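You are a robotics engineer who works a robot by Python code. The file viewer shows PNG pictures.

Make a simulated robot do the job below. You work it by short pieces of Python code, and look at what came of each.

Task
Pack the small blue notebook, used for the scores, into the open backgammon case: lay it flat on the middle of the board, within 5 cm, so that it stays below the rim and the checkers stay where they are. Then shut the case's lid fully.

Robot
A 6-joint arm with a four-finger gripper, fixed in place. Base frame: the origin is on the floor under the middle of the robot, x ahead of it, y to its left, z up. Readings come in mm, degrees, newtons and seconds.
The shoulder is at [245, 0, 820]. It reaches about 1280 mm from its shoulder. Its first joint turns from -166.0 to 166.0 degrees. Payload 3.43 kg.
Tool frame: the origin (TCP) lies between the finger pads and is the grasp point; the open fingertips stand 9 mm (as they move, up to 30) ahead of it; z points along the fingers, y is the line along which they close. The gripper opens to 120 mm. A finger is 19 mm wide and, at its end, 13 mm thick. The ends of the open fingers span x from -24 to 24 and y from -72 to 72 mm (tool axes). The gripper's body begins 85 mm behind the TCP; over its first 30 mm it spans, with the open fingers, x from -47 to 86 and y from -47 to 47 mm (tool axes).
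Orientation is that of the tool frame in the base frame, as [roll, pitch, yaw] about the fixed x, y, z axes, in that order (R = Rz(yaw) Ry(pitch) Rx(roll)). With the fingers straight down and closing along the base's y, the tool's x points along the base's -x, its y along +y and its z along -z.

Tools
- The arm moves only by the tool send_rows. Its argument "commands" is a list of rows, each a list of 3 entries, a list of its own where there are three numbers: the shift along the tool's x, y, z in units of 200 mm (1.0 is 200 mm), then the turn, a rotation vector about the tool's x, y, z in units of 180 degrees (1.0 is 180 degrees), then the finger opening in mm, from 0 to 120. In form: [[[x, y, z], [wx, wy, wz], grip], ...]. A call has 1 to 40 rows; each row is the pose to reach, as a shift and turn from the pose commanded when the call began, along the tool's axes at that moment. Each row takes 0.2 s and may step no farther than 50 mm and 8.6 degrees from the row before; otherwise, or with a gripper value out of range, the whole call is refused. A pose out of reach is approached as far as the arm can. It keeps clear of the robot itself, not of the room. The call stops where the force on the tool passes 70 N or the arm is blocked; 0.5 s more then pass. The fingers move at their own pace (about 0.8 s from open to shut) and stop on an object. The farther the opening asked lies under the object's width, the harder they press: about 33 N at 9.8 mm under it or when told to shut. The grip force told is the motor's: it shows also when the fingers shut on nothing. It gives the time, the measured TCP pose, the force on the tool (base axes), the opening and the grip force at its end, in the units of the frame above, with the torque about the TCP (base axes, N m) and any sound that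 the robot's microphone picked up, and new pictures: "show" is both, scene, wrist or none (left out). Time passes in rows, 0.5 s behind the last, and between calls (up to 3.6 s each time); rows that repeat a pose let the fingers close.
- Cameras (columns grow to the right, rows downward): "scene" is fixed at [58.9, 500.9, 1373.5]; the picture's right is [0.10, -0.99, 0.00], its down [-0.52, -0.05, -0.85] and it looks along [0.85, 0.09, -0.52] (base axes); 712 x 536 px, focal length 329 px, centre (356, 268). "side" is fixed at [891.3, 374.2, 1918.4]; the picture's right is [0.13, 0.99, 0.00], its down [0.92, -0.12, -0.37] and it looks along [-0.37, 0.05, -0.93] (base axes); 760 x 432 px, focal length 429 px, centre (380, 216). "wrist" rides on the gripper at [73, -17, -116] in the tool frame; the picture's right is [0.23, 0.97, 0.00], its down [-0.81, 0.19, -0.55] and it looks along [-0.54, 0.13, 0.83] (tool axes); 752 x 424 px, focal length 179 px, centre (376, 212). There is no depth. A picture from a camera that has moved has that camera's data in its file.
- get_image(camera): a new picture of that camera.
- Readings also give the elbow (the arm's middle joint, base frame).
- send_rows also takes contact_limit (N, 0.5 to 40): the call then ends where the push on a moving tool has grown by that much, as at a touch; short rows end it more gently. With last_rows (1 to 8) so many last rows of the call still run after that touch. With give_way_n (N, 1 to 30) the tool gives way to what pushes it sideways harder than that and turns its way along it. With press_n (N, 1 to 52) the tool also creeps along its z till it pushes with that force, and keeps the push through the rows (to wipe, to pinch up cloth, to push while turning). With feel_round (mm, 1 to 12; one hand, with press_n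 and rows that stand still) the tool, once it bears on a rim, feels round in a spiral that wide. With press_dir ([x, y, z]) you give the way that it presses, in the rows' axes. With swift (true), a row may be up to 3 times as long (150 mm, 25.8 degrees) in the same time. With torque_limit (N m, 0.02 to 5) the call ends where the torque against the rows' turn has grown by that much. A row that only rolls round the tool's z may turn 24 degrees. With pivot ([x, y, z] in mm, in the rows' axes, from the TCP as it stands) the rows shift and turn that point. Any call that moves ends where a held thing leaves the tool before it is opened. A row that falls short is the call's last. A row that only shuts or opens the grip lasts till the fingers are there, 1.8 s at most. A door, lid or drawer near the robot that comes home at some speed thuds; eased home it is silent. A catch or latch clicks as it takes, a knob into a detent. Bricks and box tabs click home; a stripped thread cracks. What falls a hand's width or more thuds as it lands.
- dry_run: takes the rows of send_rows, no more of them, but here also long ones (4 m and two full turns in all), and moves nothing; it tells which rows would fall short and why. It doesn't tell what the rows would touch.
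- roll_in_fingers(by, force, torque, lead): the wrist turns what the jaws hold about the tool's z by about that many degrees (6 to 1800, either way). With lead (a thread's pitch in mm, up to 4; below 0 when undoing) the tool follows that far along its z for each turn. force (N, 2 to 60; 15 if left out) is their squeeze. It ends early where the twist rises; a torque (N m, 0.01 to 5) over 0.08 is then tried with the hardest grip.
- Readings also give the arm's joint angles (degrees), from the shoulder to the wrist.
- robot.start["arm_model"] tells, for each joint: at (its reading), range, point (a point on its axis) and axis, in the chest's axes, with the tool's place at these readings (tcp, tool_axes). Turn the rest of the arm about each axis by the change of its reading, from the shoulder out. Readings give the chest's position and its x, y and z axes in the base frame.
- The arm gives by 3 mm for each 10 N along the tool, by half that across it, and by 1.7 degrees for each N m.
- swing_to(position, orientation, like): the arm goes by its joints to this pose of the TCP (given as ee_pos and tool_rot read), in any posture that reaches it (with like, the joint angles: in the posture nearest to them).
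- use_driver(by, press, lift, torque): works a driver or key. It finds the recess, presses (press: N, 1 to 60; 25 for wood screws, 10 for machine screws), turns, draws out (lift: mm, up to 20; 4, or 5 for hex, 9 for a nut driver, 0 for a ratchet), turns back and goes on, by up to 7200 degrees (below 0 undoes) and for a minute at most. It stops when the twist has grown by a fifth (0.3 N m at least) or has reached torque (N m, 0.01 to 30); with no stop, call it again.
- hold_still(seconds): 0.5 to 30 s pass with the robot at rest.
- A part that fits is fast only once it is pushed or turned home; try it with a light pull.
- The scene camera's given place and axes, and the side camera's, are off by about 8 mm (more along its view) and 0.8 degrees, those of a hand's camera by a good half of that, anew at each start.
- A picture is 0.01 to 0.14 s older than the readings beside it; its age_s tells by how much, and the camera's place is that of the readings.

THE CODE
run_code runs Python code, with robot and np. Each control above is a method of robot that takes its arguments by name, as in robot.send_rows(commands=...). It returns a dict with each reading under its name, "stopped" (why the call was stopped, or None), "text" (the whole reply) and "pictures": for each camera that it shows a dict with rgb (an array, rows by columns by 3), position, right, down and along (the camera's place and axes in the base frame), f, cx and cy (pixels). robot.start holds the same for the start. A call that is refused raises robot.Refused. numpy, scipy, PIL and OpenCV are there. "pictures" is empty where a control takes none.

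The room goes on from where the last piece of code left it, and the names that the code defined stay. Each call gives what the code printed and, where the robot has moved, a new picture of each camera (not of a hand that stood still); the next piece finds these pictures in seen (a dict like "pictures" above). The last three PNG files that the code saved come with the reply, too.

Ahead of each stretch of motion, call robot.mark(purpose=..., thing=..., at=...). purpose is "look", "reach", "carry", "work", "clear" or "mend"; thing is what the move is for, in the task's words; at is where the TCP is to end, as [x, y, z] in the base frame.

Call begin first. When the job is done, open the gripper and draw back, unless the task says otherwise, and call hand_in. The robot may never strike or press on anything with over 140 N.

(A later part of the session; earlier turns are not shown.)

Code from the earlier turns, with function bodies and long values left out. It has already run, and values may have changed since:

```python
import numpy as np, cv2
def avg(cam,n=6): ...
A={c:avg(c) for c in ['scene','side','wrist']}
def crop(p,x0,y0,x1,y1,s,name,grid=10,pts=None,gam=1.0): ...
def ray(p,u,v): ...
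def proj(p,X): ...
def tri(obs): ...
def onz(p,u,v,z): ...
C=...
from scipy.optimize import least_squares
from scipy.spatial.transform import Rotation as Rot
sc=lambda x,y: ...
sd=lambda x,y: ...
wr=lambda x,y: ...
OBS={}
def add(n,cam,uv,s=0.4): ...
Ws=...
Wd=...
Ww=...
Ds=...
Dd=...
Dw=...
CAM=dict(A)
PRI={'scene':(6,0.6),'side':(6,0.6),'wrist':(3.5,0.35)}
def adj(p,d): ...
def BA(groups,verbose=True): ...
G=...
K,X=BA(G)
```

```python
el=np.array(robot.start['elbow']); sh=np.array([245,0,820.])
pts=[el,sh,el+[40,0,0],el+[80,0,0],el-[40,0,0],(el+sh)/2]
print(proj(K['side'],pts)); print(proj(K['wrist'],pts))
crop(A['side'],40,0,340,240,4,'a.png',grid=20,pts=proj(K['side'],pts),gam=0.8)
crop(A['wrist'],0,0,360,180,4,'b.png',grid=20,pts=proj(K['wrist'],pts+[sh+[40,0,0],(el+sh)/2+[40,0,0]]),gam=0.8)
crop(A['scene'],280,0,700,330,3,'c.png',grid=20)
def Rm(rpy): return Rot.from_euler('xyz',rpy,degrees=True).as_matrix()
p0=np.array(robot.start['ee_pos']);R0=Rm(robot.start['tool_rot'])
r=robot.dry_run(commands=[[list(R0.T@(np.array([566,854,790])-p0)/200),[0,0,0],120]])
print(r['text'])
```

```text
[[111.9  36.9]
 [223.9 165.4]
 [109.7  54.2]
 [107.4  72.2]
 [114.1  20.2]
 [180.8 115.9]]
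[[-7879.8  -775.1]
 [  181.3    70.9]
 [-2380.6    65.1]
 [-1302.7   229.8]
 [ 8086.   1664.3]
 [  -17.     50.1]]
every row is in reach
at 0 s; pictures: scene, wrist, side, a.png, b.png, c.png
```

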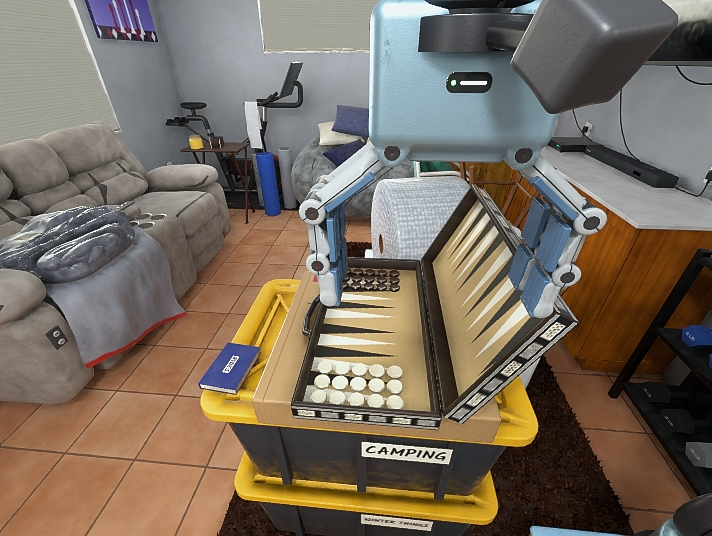

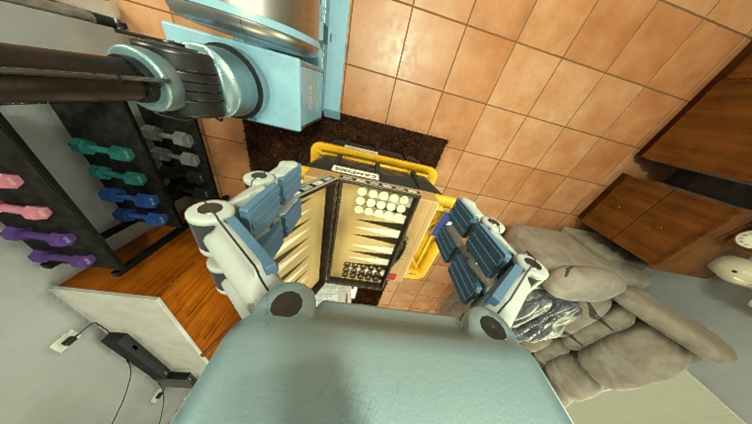

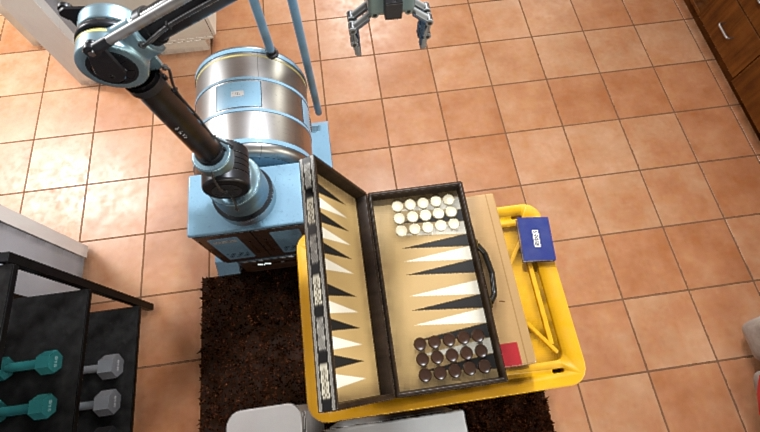

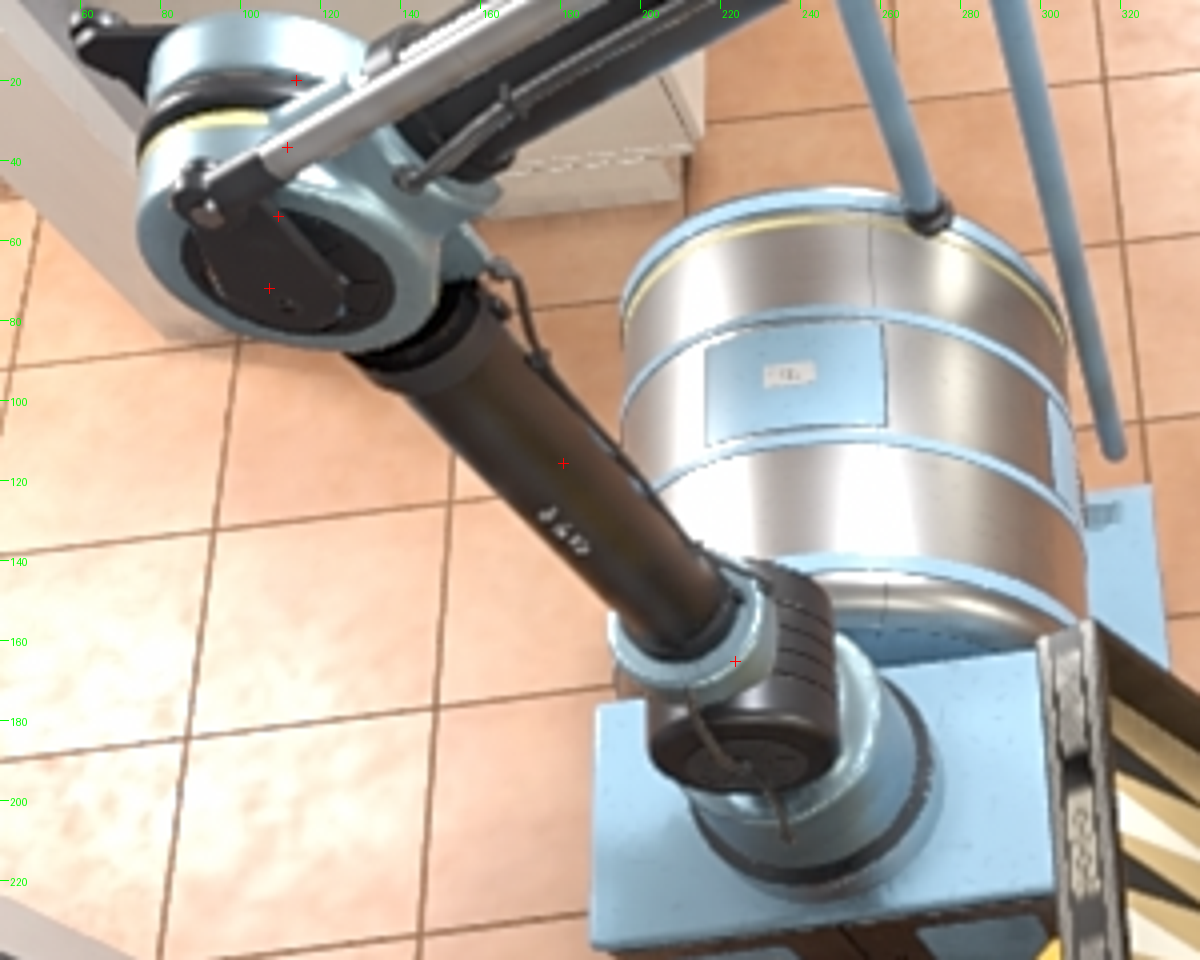

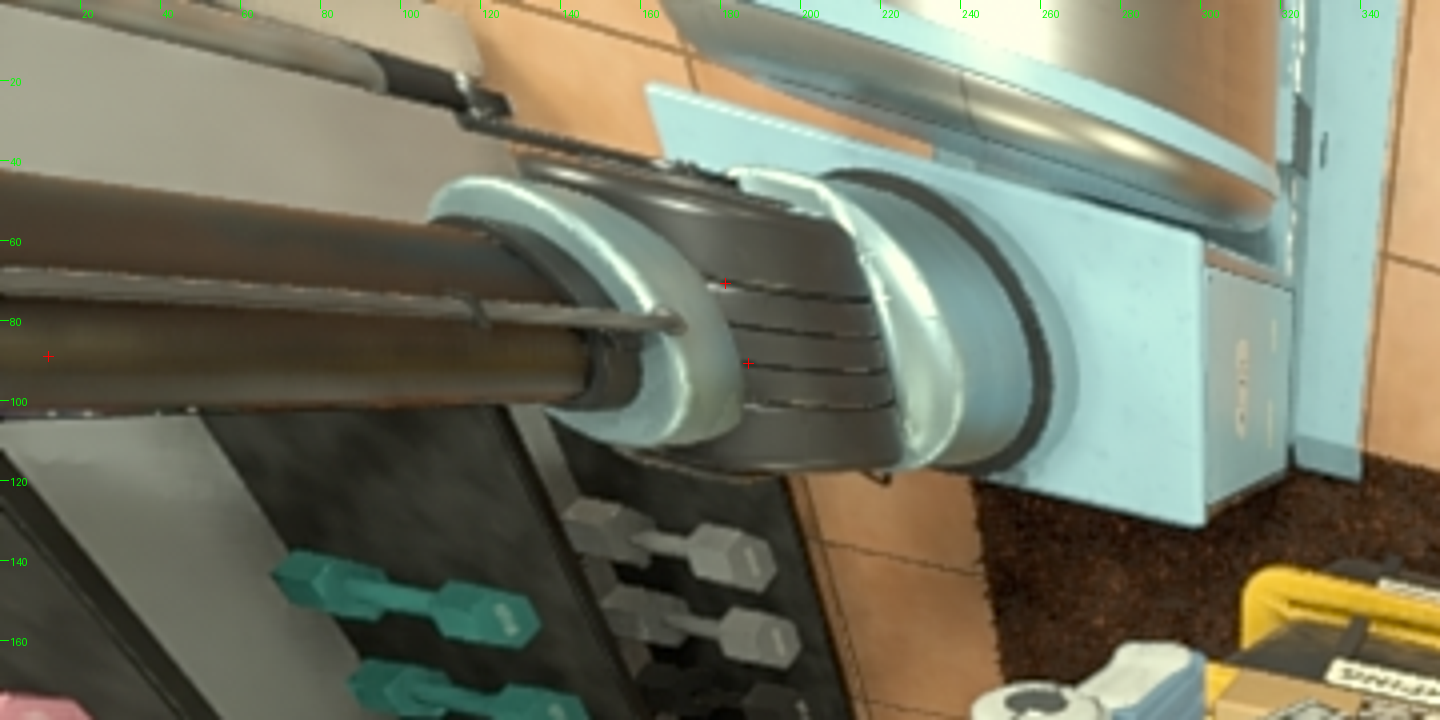

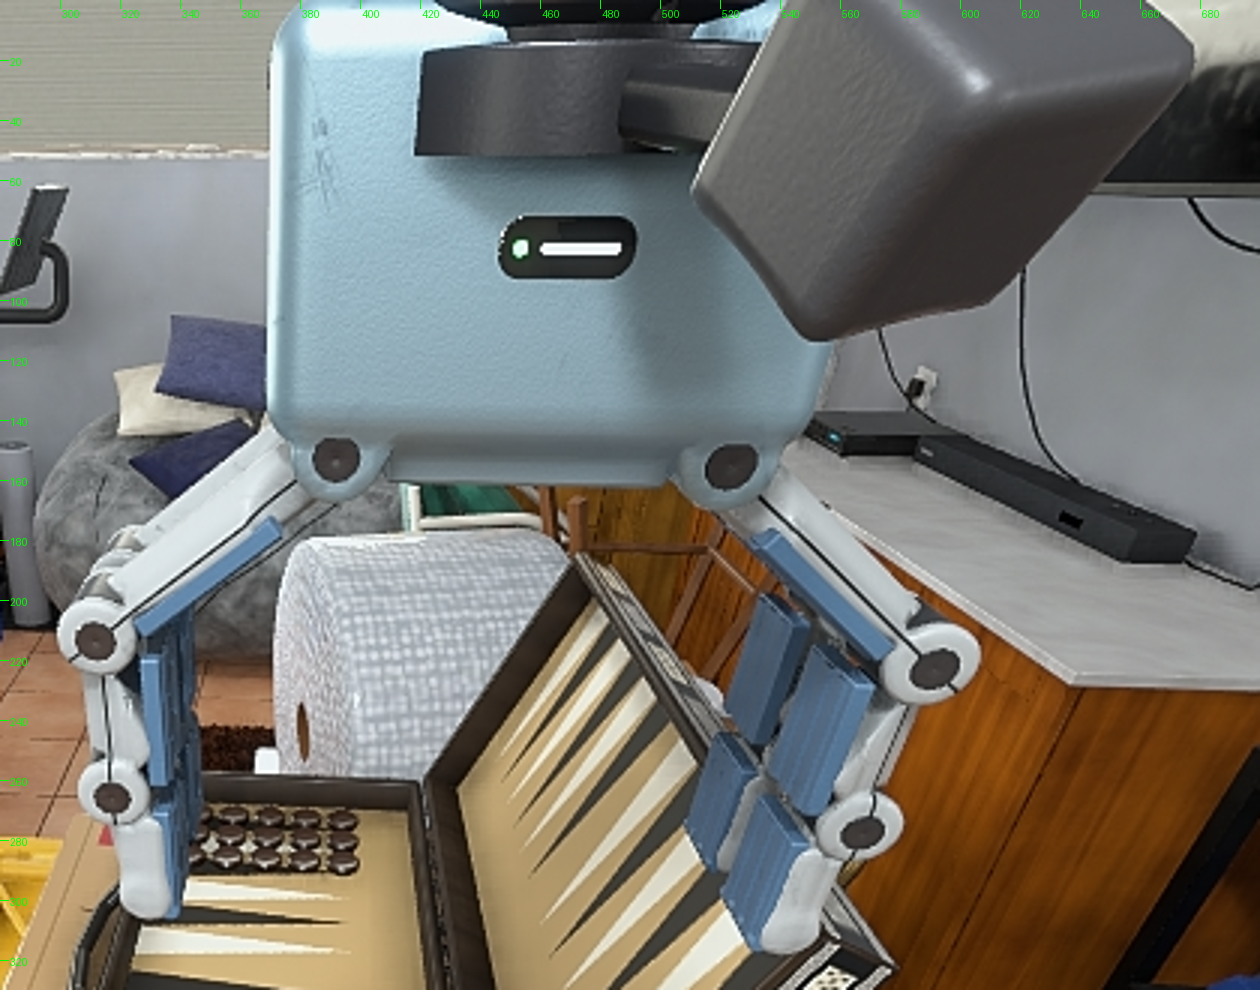

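```python
def onplane(p,u,v,n,d):
    r=ray(p,u,v); n=np.array(n,float); return p['position']+r*(d-n@p['position'])/(n@r)
s3=lambda x,y:(280+x/3,y/3)
for cam in (A['scene'],K['scene']):
  for n,uv,xx in [('baseL',(336,458),222),('baseR',(731,466),222),('k1L',(95,639),224),('k1R',(936,668),224),('k2L',(112,797),224),('k2R',(862,832),224),('tipL',(181,917),225),('tipR',(752,946),225),('tipRfar',(690,815),273),('padtopR',(795,838),225),('padtopL',(170,812),225)]:
    print(n,R0.T@(onplane(cam,*s3(*uv),[1,0,0],xx)-p0))
  print()
crop(A['wrist'],170,140,370,340,6,'a.png',grid=10)
crop(A['wrist'],410,180,570,350,6,'b.png',grid=10)
crop(A['scene'],190,260,330,440,6,'c.png',grid=10)
```

```text
baseL [ 26.9  25.8 -97.1]
baseR [ 26.9 -34.4 -97.4]
k1L [ 24.8  67.4 -64. ]
k1R [ 24.8 -76.6 -65. ]
k2L [ 24.8  66.3 -30.7]
k2R [ 24.8 -75.3 -32. ]
tipL [23.7 53.3 -0.9]
tipR [ 23.7 -63.8  -3. ]
tipRfar [-24.3 -64.9  -4.6]
padtopR [ 23.8 -64.5 -29.3]
padtopL [ 23.7  54.9 -27.3]

baseL [ 26.9  28.9 -95.2]
baseR [ 26.9 -29.2 -94.9]
k1L [ 24.8  69.4 -63.4]
k1R [ 24.8 -70.  -63.2]
k2L [ 24.8  68.6 -30.8]
k2R [ 24.8 -68.8 -31. ]
tipL [23.7 56.3 -1.5]
tipR [ 23.7 -57.6  -2.6]
tipRfar [-24.3 -59.3  -2.8]
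padtopR [ 23.7 -58.3 -28.4]
padtopL [ 23.7  57.6 -27.4]
at 0 s; pictures: a.png, b.png, c.png
```

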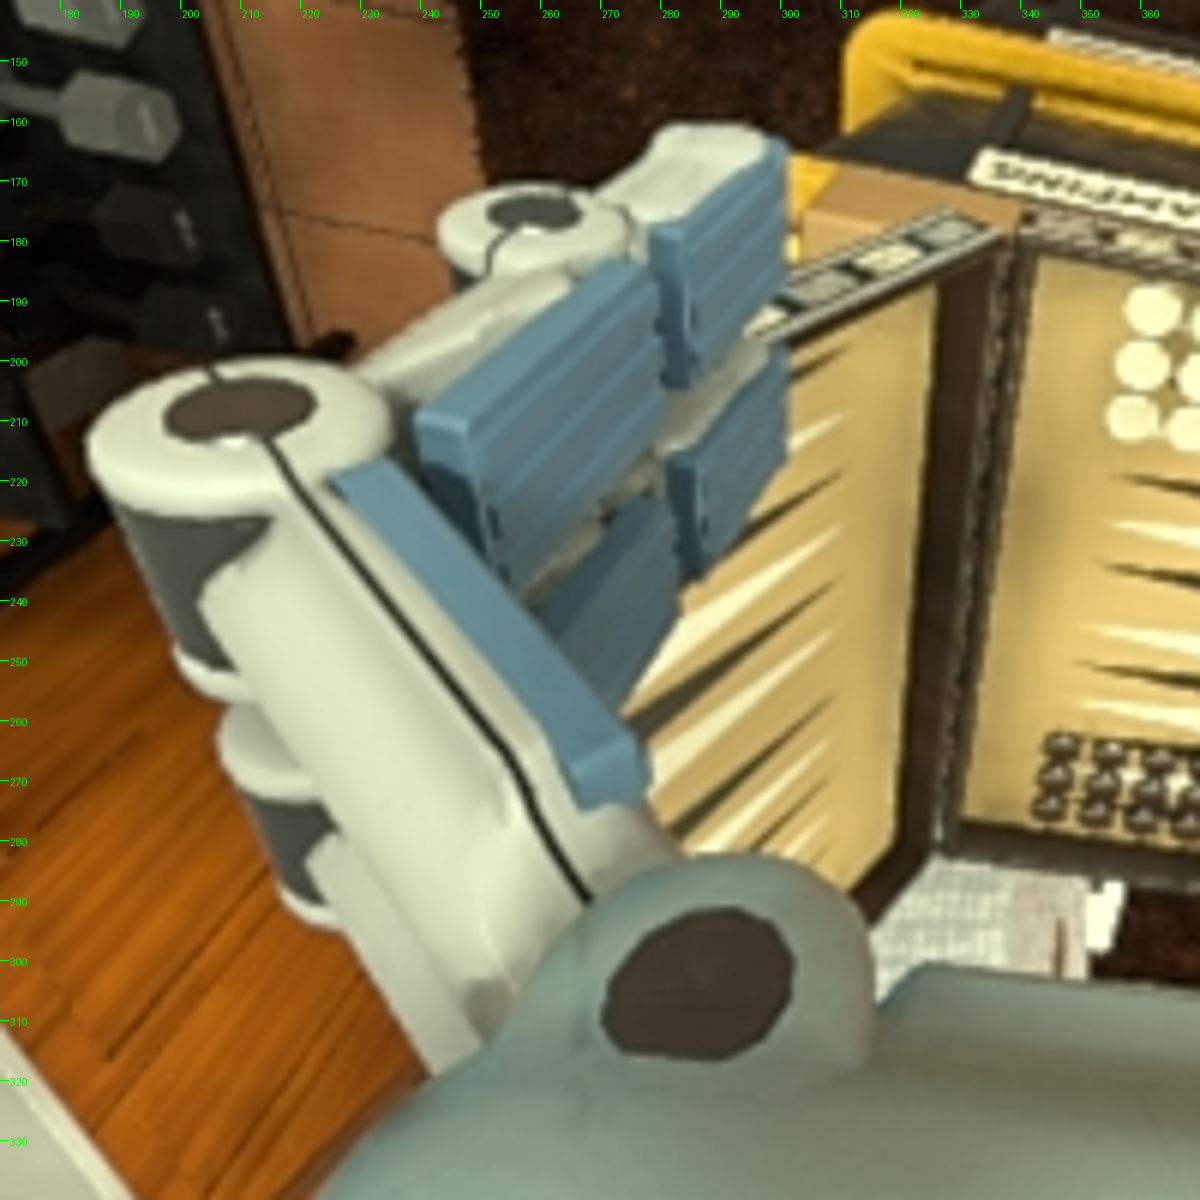

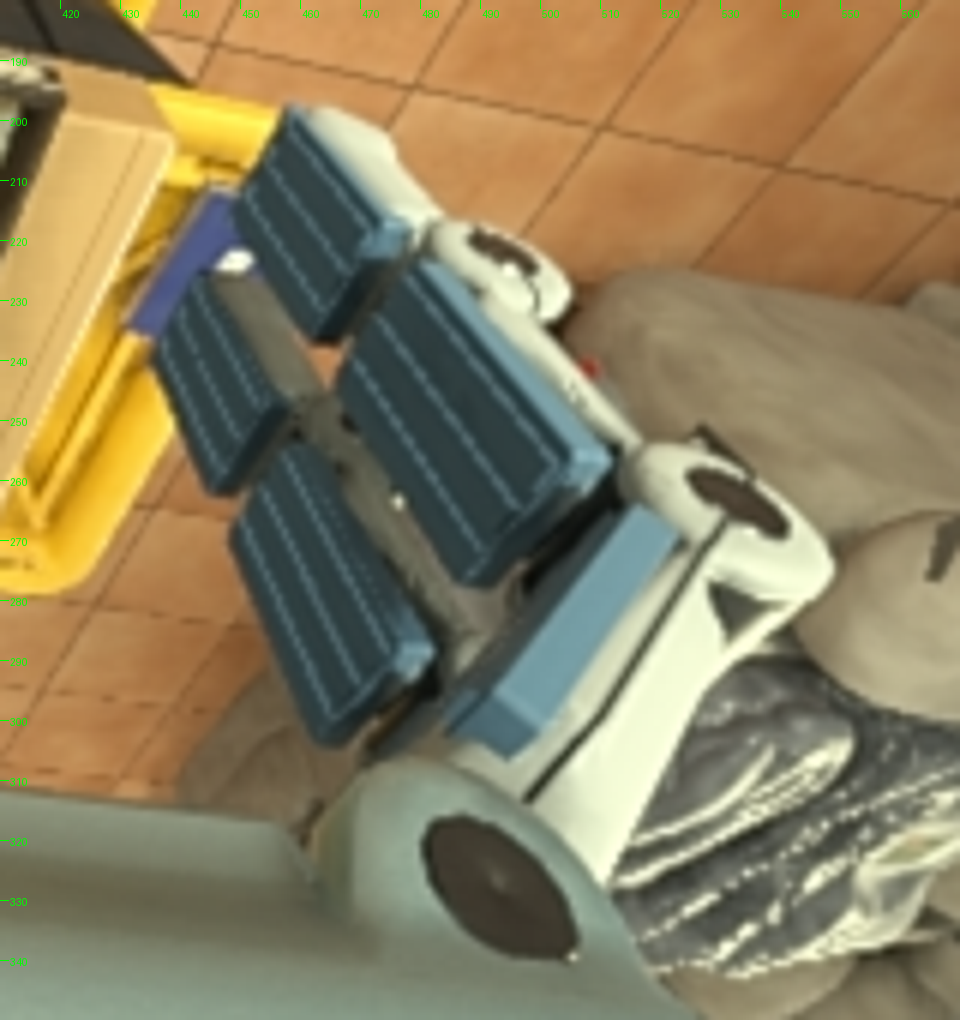

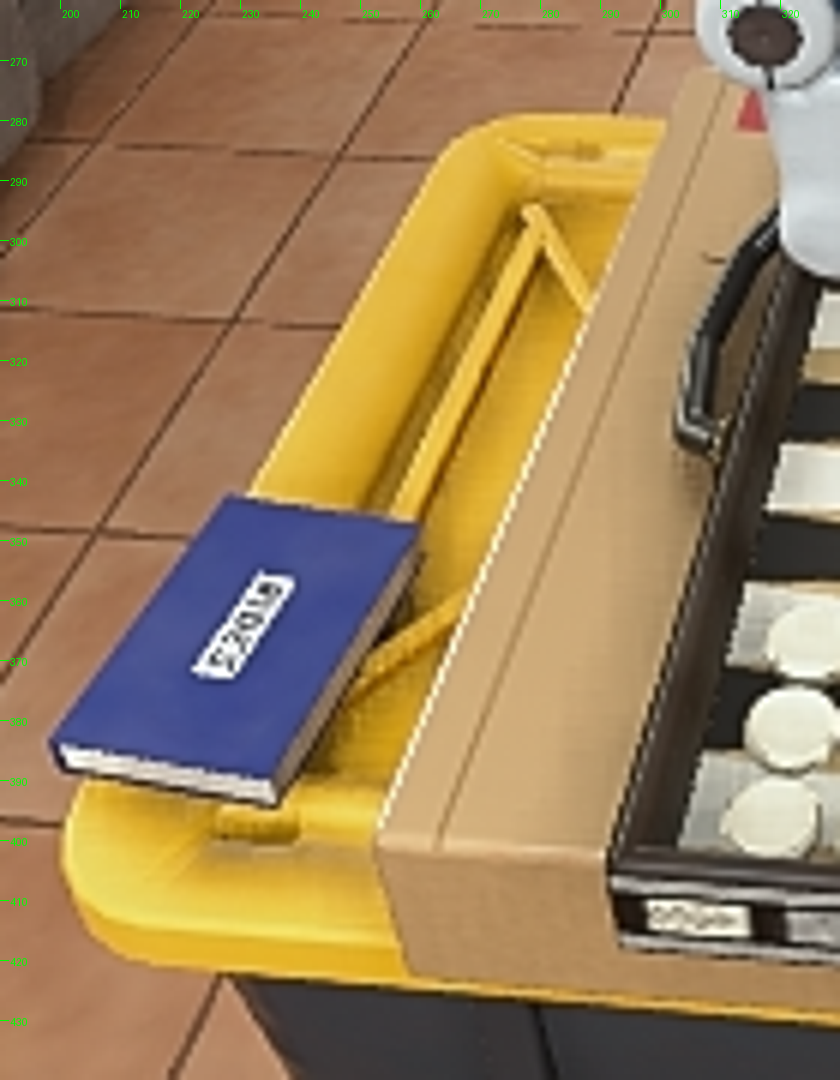

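```python
F={'tipR':((300.8,163.7),s3(752,946)),'tipRfar':((301.3,215.8),s3(690,815)),'tipL':((458,197.7),s3(181,917)),
'k2R':((259,175.3),s3(862,832)),'k1R':((210,208.3),s3(936,668)),'baseR':((286.2,304.2),s3(731,466)),
'k2L':((494.2,222.3),s3(112,797)),'k1L':((533,263.8),s3(95,639)),'baseL':((493.3,327.5),s3(336,458))}
for KK in (A,K):
  for n,(a,b) in F.items():
    x,e=tri([(KK['wrist'],a),(KK['scene'],b)]); print(n,R0.T@(x-p0),e)
  print(proj(KK['wrist'],[p0+R0@np.array(t) for t in [(24,-60,9),(-24,-60,9),(24,60,9),(-24,60,9)]]))
  for uv,y in [((300.8,163.7),-60),((301.3,215.8),-60),((458,197.7),60),((435.3,239.7),60)]:
    print(R0.T@(onplane(KK['wrist'],*uv,[0,1,0],p0[1]+y)-p0))
crop(A['side'],335,0,445,70,10,'a.png',pts=proj(K['side'],[p0+R0@np.array(t) for t in [(24,-60,9),(-24,-60,9),(24,60,9),(-24,60,9)]]))
for uv in [(253,401),(304.5,271.5)]: print('cardboard',onz(K['scene'],*uv,834))
print(tri([(K['scene'],(253,401)),(K['side'],sd(613,68))]))
```

```text
tipR [ 26.8 -57.5  -6. ] [array([-6.6, -3.5]), array([-7.8, -1.3])]
tipRfar [ -4.8 -52.6 -17.1] [array([-5.1, -2.7]), array([-5.9, -1.5])]
tipL [25.5 53.8 -3.3] [array([-1.2, -1.3]), array([-1.3, -1.4])]
k2R [ 27.2 -68.9 -33. ] [array([-10.5,  -3.6]), array([-9.6,  0.2])]
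k1R [ 26.6 -70.4 -64. ] [array([-19.8,  -2.4]), array([-12. ,   2.8])]
baseR [  49.5  -23.9 -103.1] [array([-12.4, -11.2]), array([-4.7, -2.5])]
k2L [ 26.4  65.9 -31.5] [array([0.1, 0.1]), array([0.1, 0.2])]
k1L [ 26.3  66.6 -63.4] [array([2.4, 2.7]), array([1. , 2.2])]
baseL [ 29.6  25.2 -95.7] [array([5.3, 9.3]), array([1. , 4.5])]
[[298.7 156.5]
 [298.8 212.5]
 [457.2 192.1]
 [432.5 237.3]]
[ 17.2 -60.   13.4]
[-32.  -60.   15.3]
[21.5 60.   4.3]
[-21.6  60.    3.2]
tipR [ 24.1 -56.9  -3. ] [array([-0.5, -0.3]), array([-0.7, -0.1])]
tipRfar [-13.1 -54.2  -9.8] [array([-0.3, -0.2]), array([-0.5, -0.1])]
tipL [23.5 56.2 -1.3] [array([0.1, 0.1]), array([0.1, 0.2])]
k2R [ 25.5 -67.9 -31.4] [array([-0.7, -0.2]), array([-0.8,  0. ])]
k1R [ 26.5 -68.3 -63.6] [array([-2.4, -0.2]), array([-1.6,  0.4])]
baseR [ 30.9 -28.1 -95.7] [array([1.1, 1.1]), array([0.7, 0.4])]
k2L [ 25.1  68.2 -30.3] [array([0.9, 1. ]), array([0.7, 1.1])]
k1L [ 25.5  68.8 -62.5] [array([1.9, 2.2]), array([0.9, 2. ])]
baseL [ 26.3  28.6 -93.9] [array([2.4, 4.6]), array([0.5, 2.6])]
[[301.8 156.8]
 [301.7 211.7]
 [457.8 191.8]
 [433.2 236.1]]
[ 19.6 -60.    7.1]
[-27.9 -60.    8.2]
[21.  60.   4.8]
[-23.1  60.    3.2]
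cardboard [434.5 740.6 834. ]
cardboard [886.  749.1 834. ]
(array([438.5, 744.5, 828.5]), [array([-0.7, -0.2]), array([-0.5,  0.2])])
at 0 s; pictures: a.png
```

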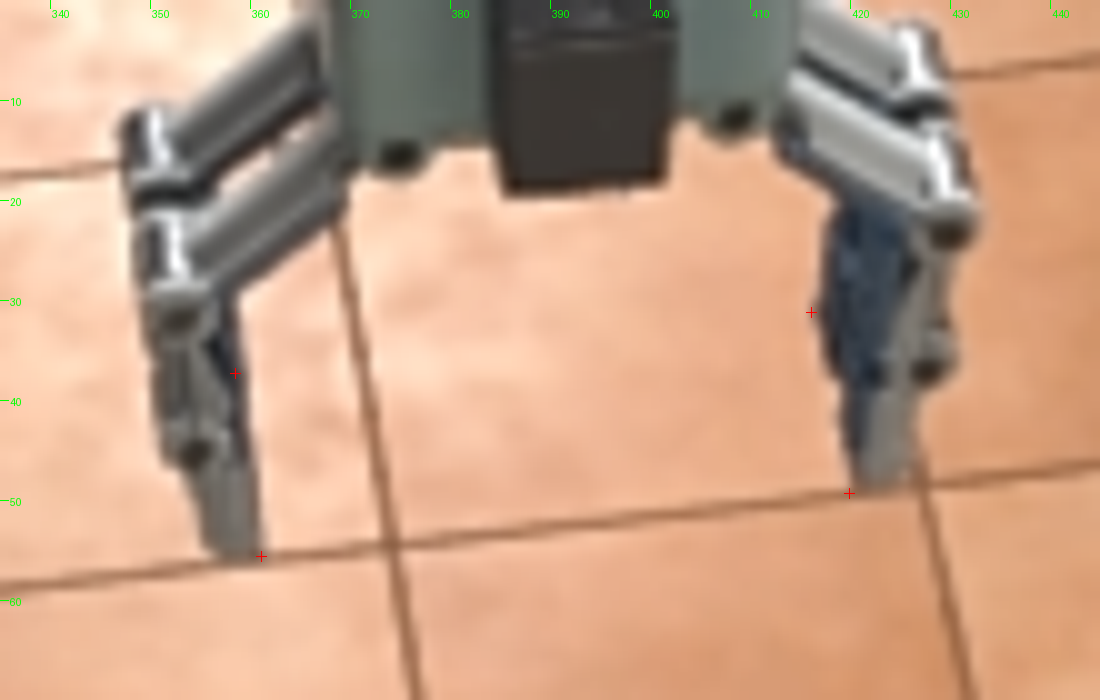

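```python
HOBS=[] # cam, feature, sx, sy, uv, sigma
def hadd(cam,f,sx,sy,uv,s): HOBS.append((cam,f,sx,sy,np.array(uv,float),s))
for n,(a,b) in F.items():
    f=n.replace('Rfar','').rstrip('RL'); sx=-1 if 'far' in n else 1; sy=1 if n.endswith('L') else -1
    hadd('wrist',f,sx,sy,a,0.8); hadd('scene',f,sx,sy,b,0.8)
hadd('wrist','tip',-1,1,(435.3,239.7),0.8)
for f,a,b in [('base',(375,15.5),(408.7,11.7)),('k1',(352.7,31.8),(429.9,23.1)),('k2',(354.5,45.2),(427.9,37.0)),('tip',(361,56),(420.3,49))]:
    hadd('side',f,-1,-1,a,0.5); hadd('side',f,-1,1,b,0.5)
HF=['tip','k2','k1','base']; H0=np.array([[23.5,60,8.5],[25,70,-22],[25,70,-55],[27,29,-88.]])
def BA(groups,show=None):
    names=list(OBS); X0=np.array([tri([(CAM[c],uv) for c,uv,s in OBS[n]])[0] for n in names]); ix={n:i for i,n in enumerate(names)}
    base=['scene','side','wrist']
    def cams(x): return {c:adj(CAM[c],x[6*base.index(c.split('_')[0]):][:6]) for c in CAM}
    byc={}
    for n in names:
        for c,uv,s in OBS[n]: byc.setdefault(c,[]).append((ix[n],uv[0],uv[1],s))
    byc={c:np.array(v) for c,v in byc.items()}
    def f(x):
        K=cams(x); H=x[18:30].reshape(4,3); X=x[30:].reshape(-1,3); r=[]
        for i,c in enumerate(base):
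            r+=list(x[6*i:6*i+3]/(PRI[c][0]*np.array([1,1,1.5])))+list(x[6*i+3:6*i+6]/PRI[c][1])
        r+=list((H[0]-H0[0])/[0.7,0.5,1])
        for c,ff,sx,sy,uv,s in HOBS: r+=list((proj(K[c],p0+R0@(H[HF.index(ff)]*[sx,sy,1]))[0]-uv)/s)
        for c,v in byc.items(): r+=list(((proj(K[c],X[v[:,0].astype(int)])-v[:,1:3])/v[:,3:4]).ravel())
        for g,s in groups:
            z=X[[ix[n] for n in g],2]; r+=list((z-z.mean())/s)
        return np.array(r)
    s=least_squares(f,np.r_[np.zeros(18),H0.ravel(),X0.ravel()],loss='soft_l1')
    cov=np.linalg.inv(s.jac.T@s.jac); sdv=np.sqrt(np.diag(cov))
    X=s.x[30:].reshape(-1,3)
    global DC,HH
    DC={c:s.x[6*i:6*i+6] for i,c in enumerate(base)}; HH=s.x[18:30].reshape(4,3)
    print(np.round(s.x[:18].reshape(3,6),2).tolist(),'rms',np.sqrt(np.mean(s.fun**2)),'max',abs(s.fun).max()); print(HH)
    for n in names:
        if n[0] not in 'WD' or n in('W10','W14','D0','D4'): print(n,X[ix[n]],sdv[30:].reshape(-1,3)[ix[n]])
    return cams(s.x),{n:X[ix[n]] for n in names}
K,X=BA(G)
# notebook thickness
for n,uv in [('nb_nl',(200.3,388.7)),('nb_nr',(236.2,394.7))]:
    print(onplane(K['scene'],*uv,[1,0,0],X[n][0]))
print('case bottom',onplane(K['scene'],293,418.5,[1,0,0],X['c_nl'][0]),onplane(K['scene'],438.5,430.3,[1,0,0],X['c_nr'][0]))
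```

```text
[[-6.21, 4.79, 2.84, -0.65, 0.19, 0.59], [-3.21, -1.42, 1.75, -0.22, -0.12, 0.36], [-0.88, -4.08, -1.59, -0.34, -0.2, 0.26]] rms 0.49730344814538746 max 4.361877696017231
[[ 23.2  60.2   8.3]
 [ 24.5  72.1 -22.1]
 [ 24.5  73.  -55.9]
 [ 24.7  31.  -88.8]]
W10 [515.4 617.9 835.5] [2.6 1.8 3.9]
W14 [516.5 475.2 835.6] [2.5 1.3 3.8]
D0 [809.6 475.4 835.4] [4.6 1.9 3.9]
D4 [809.4 618.7 835.4] [4.7 2.4 3.9]
nb_nl [507.3 907.  763.7] [3.1 4.  4.9]
nb_nr [497.4 818.1 764.4] [2.9 3.3 4.8]
nb_fr [624.3 805.6 764.1] [3.7 3.4 4.8]
nb_fl [634.1 893.5 764.2] [3.8 4.  4.8]
c_nl [406.1 656.9 861.7] [2.  2.  3.8]
c_nr [406.2 400.  861.7] [2.  1.4 3.8]
c_fr [919.9 398.6 861.8] [5.5 2.3 3.8]
l_ni [ 404.8  286.3 1096.2] [1.8 1.7 2. ]
l_no [ 405.   253.6 1082.4] [1.9 1.8 2.1]
l_fi [ 919.1  289.1 1096.3] [5.1 2.5 2.1]
l_fo [ 918.9  254.3 1082.7] [5.1 2.8 2.3]
c_fl [920.1 657.7 861.8] [5.6 3.  3.9]
B0 [581.2 647.1 829.7] [3.1 2.1 3.9]
B1 [617.4 647.6 829.6] [3.3 2.1 3.9]
B2 [674.2 646.6 829.6] [3.7 2.3 3.9]
B3 [710.  647.3 829.6] [3.9 2.3 3.9]
[507.3 906.9 744.8]
[497.4 818.3 747.4]
case bottom [406.1 658.5 820.5] [406.2 399.2 821.6]
at 0 s; pictures: none, as the robot has not moved
```

```python
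SH=np.array([245,0,820.]);L1,L2=498.,441.5
def Rz(a): return Rot.from_euler('z',a,degrees=True).as_matrix()
def Ry(a): return Rot.from_euler('y',a,degrees=True).as_matrix()
def Rx(a): return Rot.from_euler('x',a,degrees=True).as_matrix()
RD=np.diag([-1.,1,-1])
def ori(b=0,yaw=0,a=0): return Rz(yaw)@Rx(-a)@Ry(-b)@RD
def tipz(w): return 8.7+np.sqrt(53.4**2-(w/2-18)**2)-33
def ik(p,R):
    W=p-243*R[:,2]; h=W-SH; r=np.hypot(*h[:2]); e=np.array([h[0]/r,h[1]/r,0]); rr=r-100; d=np.hypot(rr,h[2])
    ang=np.arctan2(h[2],rr)+np.arccos(np.clip((L1**2+d*d-L2**2)/(2*L1*d),-1,1))
    E=SH+L1*(np.cos(ang)*e+[0,0,np.sin(ang)]); Fp=W-100*e
    return dict(W=W,E=E,F=Fp,e=e,j1=-np.degrees(np.arctan2(e[1],e[0])),j2=90-np.degrees(ang),j4=np.degrees(np.arctan2((Fp-E)@e,(Fp-E)[2])),j6=np.degrees(np.arccos(R[:,2]@e)))
HY,HZ,LR,LT=399.,862.,259.,37.
def lidpts(L=115.4):
    u=np.array([0,np.cos(np.radians(L)),np.sin(np.radians(L))]);n=np.array([0,-u[2],u[1]])
    g=[(x,r,t) for x in np.linspace(405,920,53) for r in (LR,LR-40,LR-80) for t in (0,LT/2,LT)]+[(405,r,t) for r in np.linspace(0,LR,27) for t in (0,LT/2,LT)]
    g=np.array(g); return np.c_[g[:,0],np.full(len(g),HY),np.full(len(g),HZ)]+g[:,1:2]*u+g[:,2:3]*n
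LP=lidpts()
def dseg(Pn,a,b):
    t=np.clip((Pn-a)@(b-a)/((b-a)@(b-a)),0,1); return np.linalg.norm(Pn-a-t[:,None]*(b-a),axis=1).min()
def clear(p,R,Pn=None):
    Pn=LP if Pn is None else Pn
    k=ik(p,R); lat=np.array([k['e'][1],-k['e'][0],0]); q=Pn-k['E']; l=q@lat; rad=np.linalg.norm(q-l[:,None]*lat,axis=1)
    de=np.hypot(np.maximum(abs(l)-75,0),np.maximum(rad-60,0)).min()
    return np.array([dseg(Pn,SH,k['E'])-42,de,dseg(Pn,k['E'],k['F'])-35,dseg(Pn,k['F'],k['W'])-65])
def grasp_tcp(c_bot,R,w,along=0,h=2.5):
    # centre of the lower finger's patch over c_bot+along, lowest corner h over the bottom
    corner=R@np.array([24,0,tipz(w)]); patch=R@np.array([14.5,0,tipz(w)-7])
    fw=np.cross(R[:,1],[0,0,1.])
    t=c_bot+along*fw-np.array([patch[0],patch[1],0]); t[2]=c_bot[2]+h-corner[2]; return t
for b in (0,15,25,30,35,40,45):
  for al in (0,-25):
    R=ori(b,-5.8); p=grasp_tcp(np.array([566,856,746.]),R,88,al)
    s=f'b{b} al{al} pick {clear(p,R)}'
    for yaw in (0,-20,-90):
        R=ori(b,yaw); p=grasp_tcp(np.array([663,529,830.]),R,88,al); s+=f' | yaw{yaw} {clear(p,R)[2:]} j6 {ik(p,R)["j6"]:.0f}'
    print(s)
print(ik(p0,R0))
for a,b in [((125,470),(620,530)),((108,545),(612,460)),((118,580),(575,365))]: print('handle',tri([(K['scene'],sc(*a)),(K['side'],sd(*b))]))
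```

```text
b0 al0 pick [ -1.2   2.8  49.6 351.8] | yaw0 [50.6 84.1] j6 90 | yaw-20 [49. 80.] j6 90 | yaw-90 [45.3 71.6] j6 90
b0 al-25 pick [  8.4   6.5  54.2 346.3] | yaw0 [50.3 82.6] j6 90 | yaw-20 [51.6 85.5] j6 90 | yaw-90 [53.9 91.9] j6 90
b15 al0 pick [ 24.2  11.4  64.6 338.7] | yaw0 [47.7 78.5] j6 82 | yaw-20 [54.4 93.9] j6 86 | yaw-90 [ 64.5 127.2] j6 102
b15 al-25 pick [ 33.4  15.1  71.7 336.6] | yaw0 [46.8 76.9] j6 82 | yaw-20 [56.7 99.7] j6 87 | yaw-90 [ 69.6 149.5] j6 102
b25 al0 pick [ 39.6  17.8  77.2 331.6] | yaw0 [39.9 70.1] j6 77 | yaw-20 [52.9 99.4] j6 86 | yaw-90 [ 67.9 162.6] j6 111
b25 al-25 pick [ 48.6  24.2  85.  331.7] | yaw0 [38.8 68.5] j6 78 | yaw-20 [ 55.2 105.6] j6 87 | yaw-90 [ 70.5 185.9] j6 111
b30 al0 pick [ 46.8  23.   83.6 328.6] | yaw0 [34.6 65.2] j6 76 | yaw-20 [ 50.8 101.6] j6 86 | yaw-90 [ 67.2 179.8] j6 115
b30 al-25 pick [ 55.8  30.6  91.6 329.8] | yaw0 [33.3 63.5] j6 77 | yaw-20 [ 53.4 108.1] j6 87 | yaw-90 [ 68.4 203.4] j6 115
b35 al0 pick [ 53.6  29.   90.  326.1] | yaw0 [28.5 60.1] j6 74 | yaw-20 [ 48.3 103.9] j6 86 | yaw-90 [ 65.  196.5] j6 119
b35 al-25 pick [ 62.6  37.2  98.2 328.4] | yaw0 [27.2 58.5] j6 75 | yaw-20 [ 51.1 110.6] j6 87 | yaw-90 [ 64.9 220.4] j6 119
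b40 al0 pick [ 59.8  35.4  96.4 324.1] | yaw0 [21.9 55.4] j6 73 | yaw-20 [ 45.4 106.4] j6 87 | yaw-90 [ 61.7 212.8] j6 123
b40 al-25 pick [ 68.8  43.8 104.7 327.4] | yaw0 [22.4 53.8] j6 75 | yaw-20 [ 49.8 113.1] j6 88 | yaw-90 [ 60.2 236.8] j6 124
b45 al0 pick [ 65.8  41.8 102.8 322.7] | yaw0 [16.2 51.9] j6 73 | yaw-20 [ 43.3 107.4] j6 88 | yaw-90 [ 57.4 228.6] j6 127
b45 al-25 pick [ 74.7  50.5 111.3 326.9] | yaw0 [20.1 46.4] j6 74 | yaw-20 [ 49.6 108.2] j6 89 | yaw-90 [ 54.5 252.8] j6 128
{'W': array([ 249.1,  474.4, 1484.4]), 'E': array([ 244.7,  -34.1, 1316.8]), 'F': array([ 248.3,  374.4, 1484.4]), 'e': array([0., 1., 0.]), 'j1': np.float64(-89.50189630350128), 'j2': np.float64(-3.923040175540322), 'j4': np.float64(67.69491452272487), 'j6': np.float64(89.90087312241867)}
handle (array([691.8, 693.7, 812.9]), [array([0.5, 0.1]), array([ 0.5, -0.1])])
handle (array([654.8, 695.2, 811. ]), [array([-0.8, -0.2]), array([-0.8,  0.2])])
handle (array([608.6, 679.1, 839. ]), [array([-1. , -0.3]), array([-0.9,  0.2])])
at 0 s; pictures: none, as the robot has not moved
```

```python
from scipy.spatial.transform import Slerp
LAST=robot.start
def cur(): return np.array(LAST['ee_pos'],float),Rm(LAST['tool_rot'])
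def torows(poses,base=None):
    p,R=base or cur()
    return [[[float(v) for v in R.T@(q-p)/200],[float(v) for v in Rot.from_matrix(R.T@Q).as_rotvec()/np.pi],float(g)] for q,Q,g in poses]
def send(poses,**kw):
    global LAST
    LAST=robot.send_rows(commands=torows(poses),**kw); print(LAST['text']); return LAST
def bez(ctrl,t):
    c=[np.array(x,float) for x in ctrl]
    while len(c)>1: c=[(1-t)*a+t*b for a,b in zip(c[:-1],c[1:])]
    return c[0]
def timed(fn,vmax=44,wmax=7.5,acc=14,n=400):
    ts=np.linspace(0,1,n); ps=[fn(t) for t in ts]
    d=[max(np.linalg.norm(b[0]-a[0]),np.degrees(Rot.from_matrix(a[1].T@b[1]).magnitude())*vmax/wmax) for a,b in zip(ps[:-1],ps[1:])]
    s=np.r_[0,np.cumsum(d)];S=s[-1]
    v=min(vmax,np.sqrt(S*acc)); ta=v/acc; T=S/v+ta; N=int(np.ceil(T)); out=[]
    for i in range(1,N+1):
        t=T*i/N
        x=0.5*acc*t*t if t<ta else (S-0.5*acc*(T-t)**2 if t>T-ta else v*(t-ta/2))
        out.append(fn(float(np.interp(x,s,ts))))
    return out
def sstep(t,a=0,b=1): t=np.clip((t-a)/(b-a),0,1); return t*t*(3-2*t)
def curve(ctrl,Ra,Rb,ga,gb,rot=(0,0.9),gr=(0,1),**kw):
    sl=Slerp([0,1],Rot.from_matrix([Ra,Rb]))
    return timed(lambda t:(bez(ctrl,t),sl(sstep(t,*rot)).as_matrix(),ga+(gb-ga)*sstep(t,*gr)),**kw)
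Rg=ori(30,-5.8); pg=grasp_tcp(np.array([566,856,746.]),Rg,88,-18,1)
pre=pg-85*Rg[:,2]
print(pg,pre)
path=curve([p0,pre-110*Rg[:,2]+[0,-20,0],pre],R0,Rg,120,120,rot=(0,0.8))
print(len(path),np.min([clear(q,Q) for q,Q,g in path],0))
d=robot.dry_run(commands=torows(path+[(pg,Rg,120)])); print(d['text'])
if 'every row is in reach' in d['text']:
    robot.mark(purpose='reach',thing='small blue notebook',at=[float(v) for v in pg])
    send(path); print(ik(*cur()))
```

```text
[553.  857.3 778.3] [510.7 861.6 852. ]
18 [ 70.3  43.8 104.8 306.2]
every row is in reach
clock: 4.8
ee_pos: [510.5, 861.3, 853.9]
tool_rot: [179.8, 30.0, 173.8]
contact_force: [0.3, 0.1, 0.2]
torque: [-0.03, -0.01, 0.01]
opening: 119.7
grip_force: 0.0
joint angles: [-81.5, 45.1, 0.0, 103.4, -30.8, 88.5, 88.0]
elbow: [299.5, 349.9, 1173.3]
joints allow a turn about the tool's z of: [80.0, -260.0]
chest position: [255.2, 0.6, 816.4]
chest axes: [[0.9999, -0.0002, -0.0133], [0.0001, 1.0, -0.0001], [0.0133, 0.0001, 0.9999]]
{'W': array([ 389.6,  873.6, 1064.3]), 'E': array([ 303.2,  351.5, 1167.9]), 'F': array([ 373.3,  774.9, 1064.3]), 'e': array([0.2, 1. , 0. ]), 'j1': np.float64(-80.60001337972518), 'j2': np.float64(45.680034943468996), 'j4': np.float64(103.57020737357828), 'j6': np.float64(88.20086470401601)}
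at 5 s; pictures: scene, wrist, side
```

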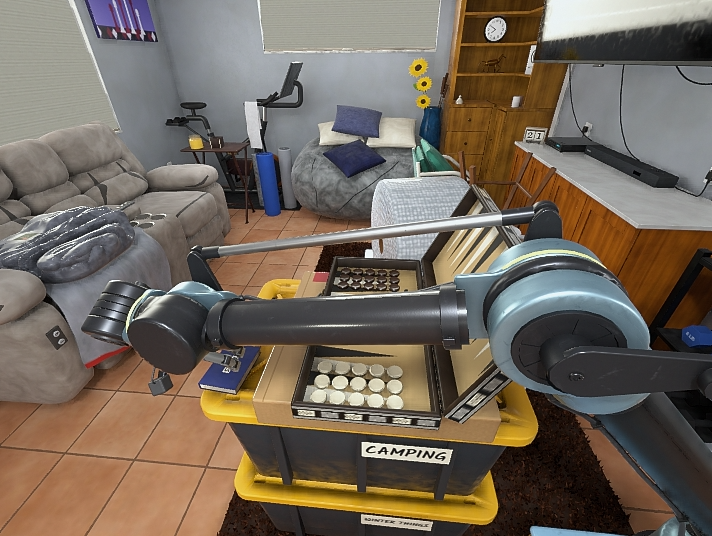

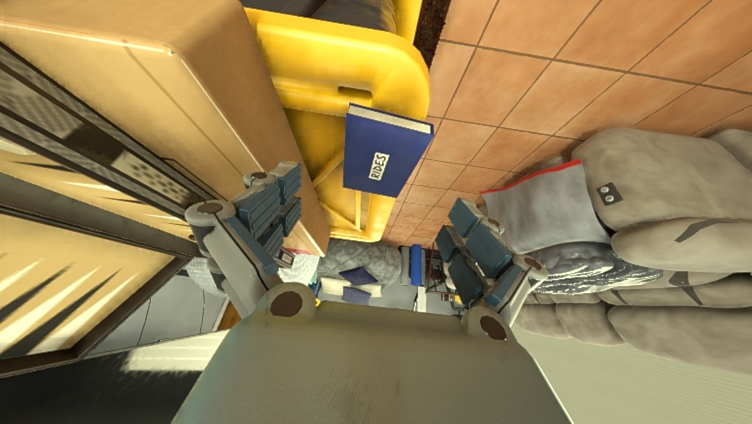

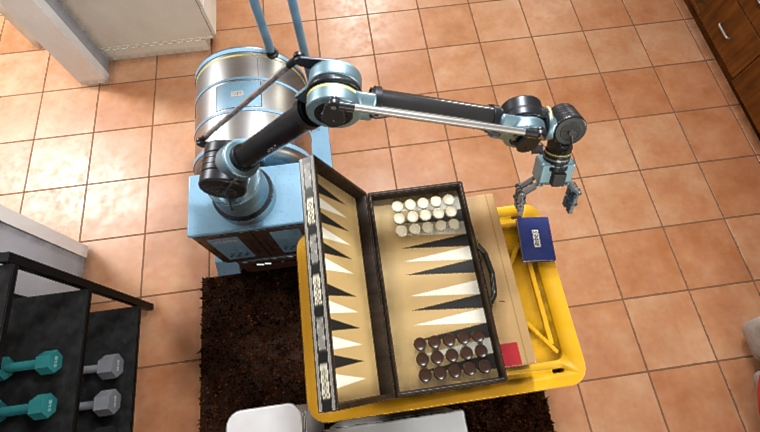

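```python
CAM['wrist_1']=avg('wrist'); CAM['side_1']=avg('side'); CAM['scene_1']=avg('scene')
w1=adj(CAM['wrist_1'],DC['wrist']); p1,R1=cur()
print(CAM['wrist_1']['position'], R1.T@(CAM['wrist_1']['position']-p1), R0.T@(A['wrist']['position']-p0))
nb=[X[n] for n in ('nb_nl','nb_nr','nb_fr','nb_fl')]
crop(w1,330,90,450,210,9,'a.png',pts=proj(w1,nb+[nb[0]-[0,0,18],nb[1]-[0,0,18]]))
hp=[p1+R1@(h*[sx,sy,1]) for h in HH for sx in (-1,) for sy in (1,-1)]+[p1+R1@(HH[0]*[1,sy,1]) for sy in (1,-1)]
crop(CAM['side_1'],500,150,600,240,11,'b.png',pts=proj(K['side'],hp))
crop(w1,0,0,340,280,3,'c.png',grid=20)
```

```text
[387.4 855.9 917.9] [  73.5  -18.3 -116.4] [  72.2  -16.5 -115.8]
at 5 s; pictures: a.png, b.png, c.png
```

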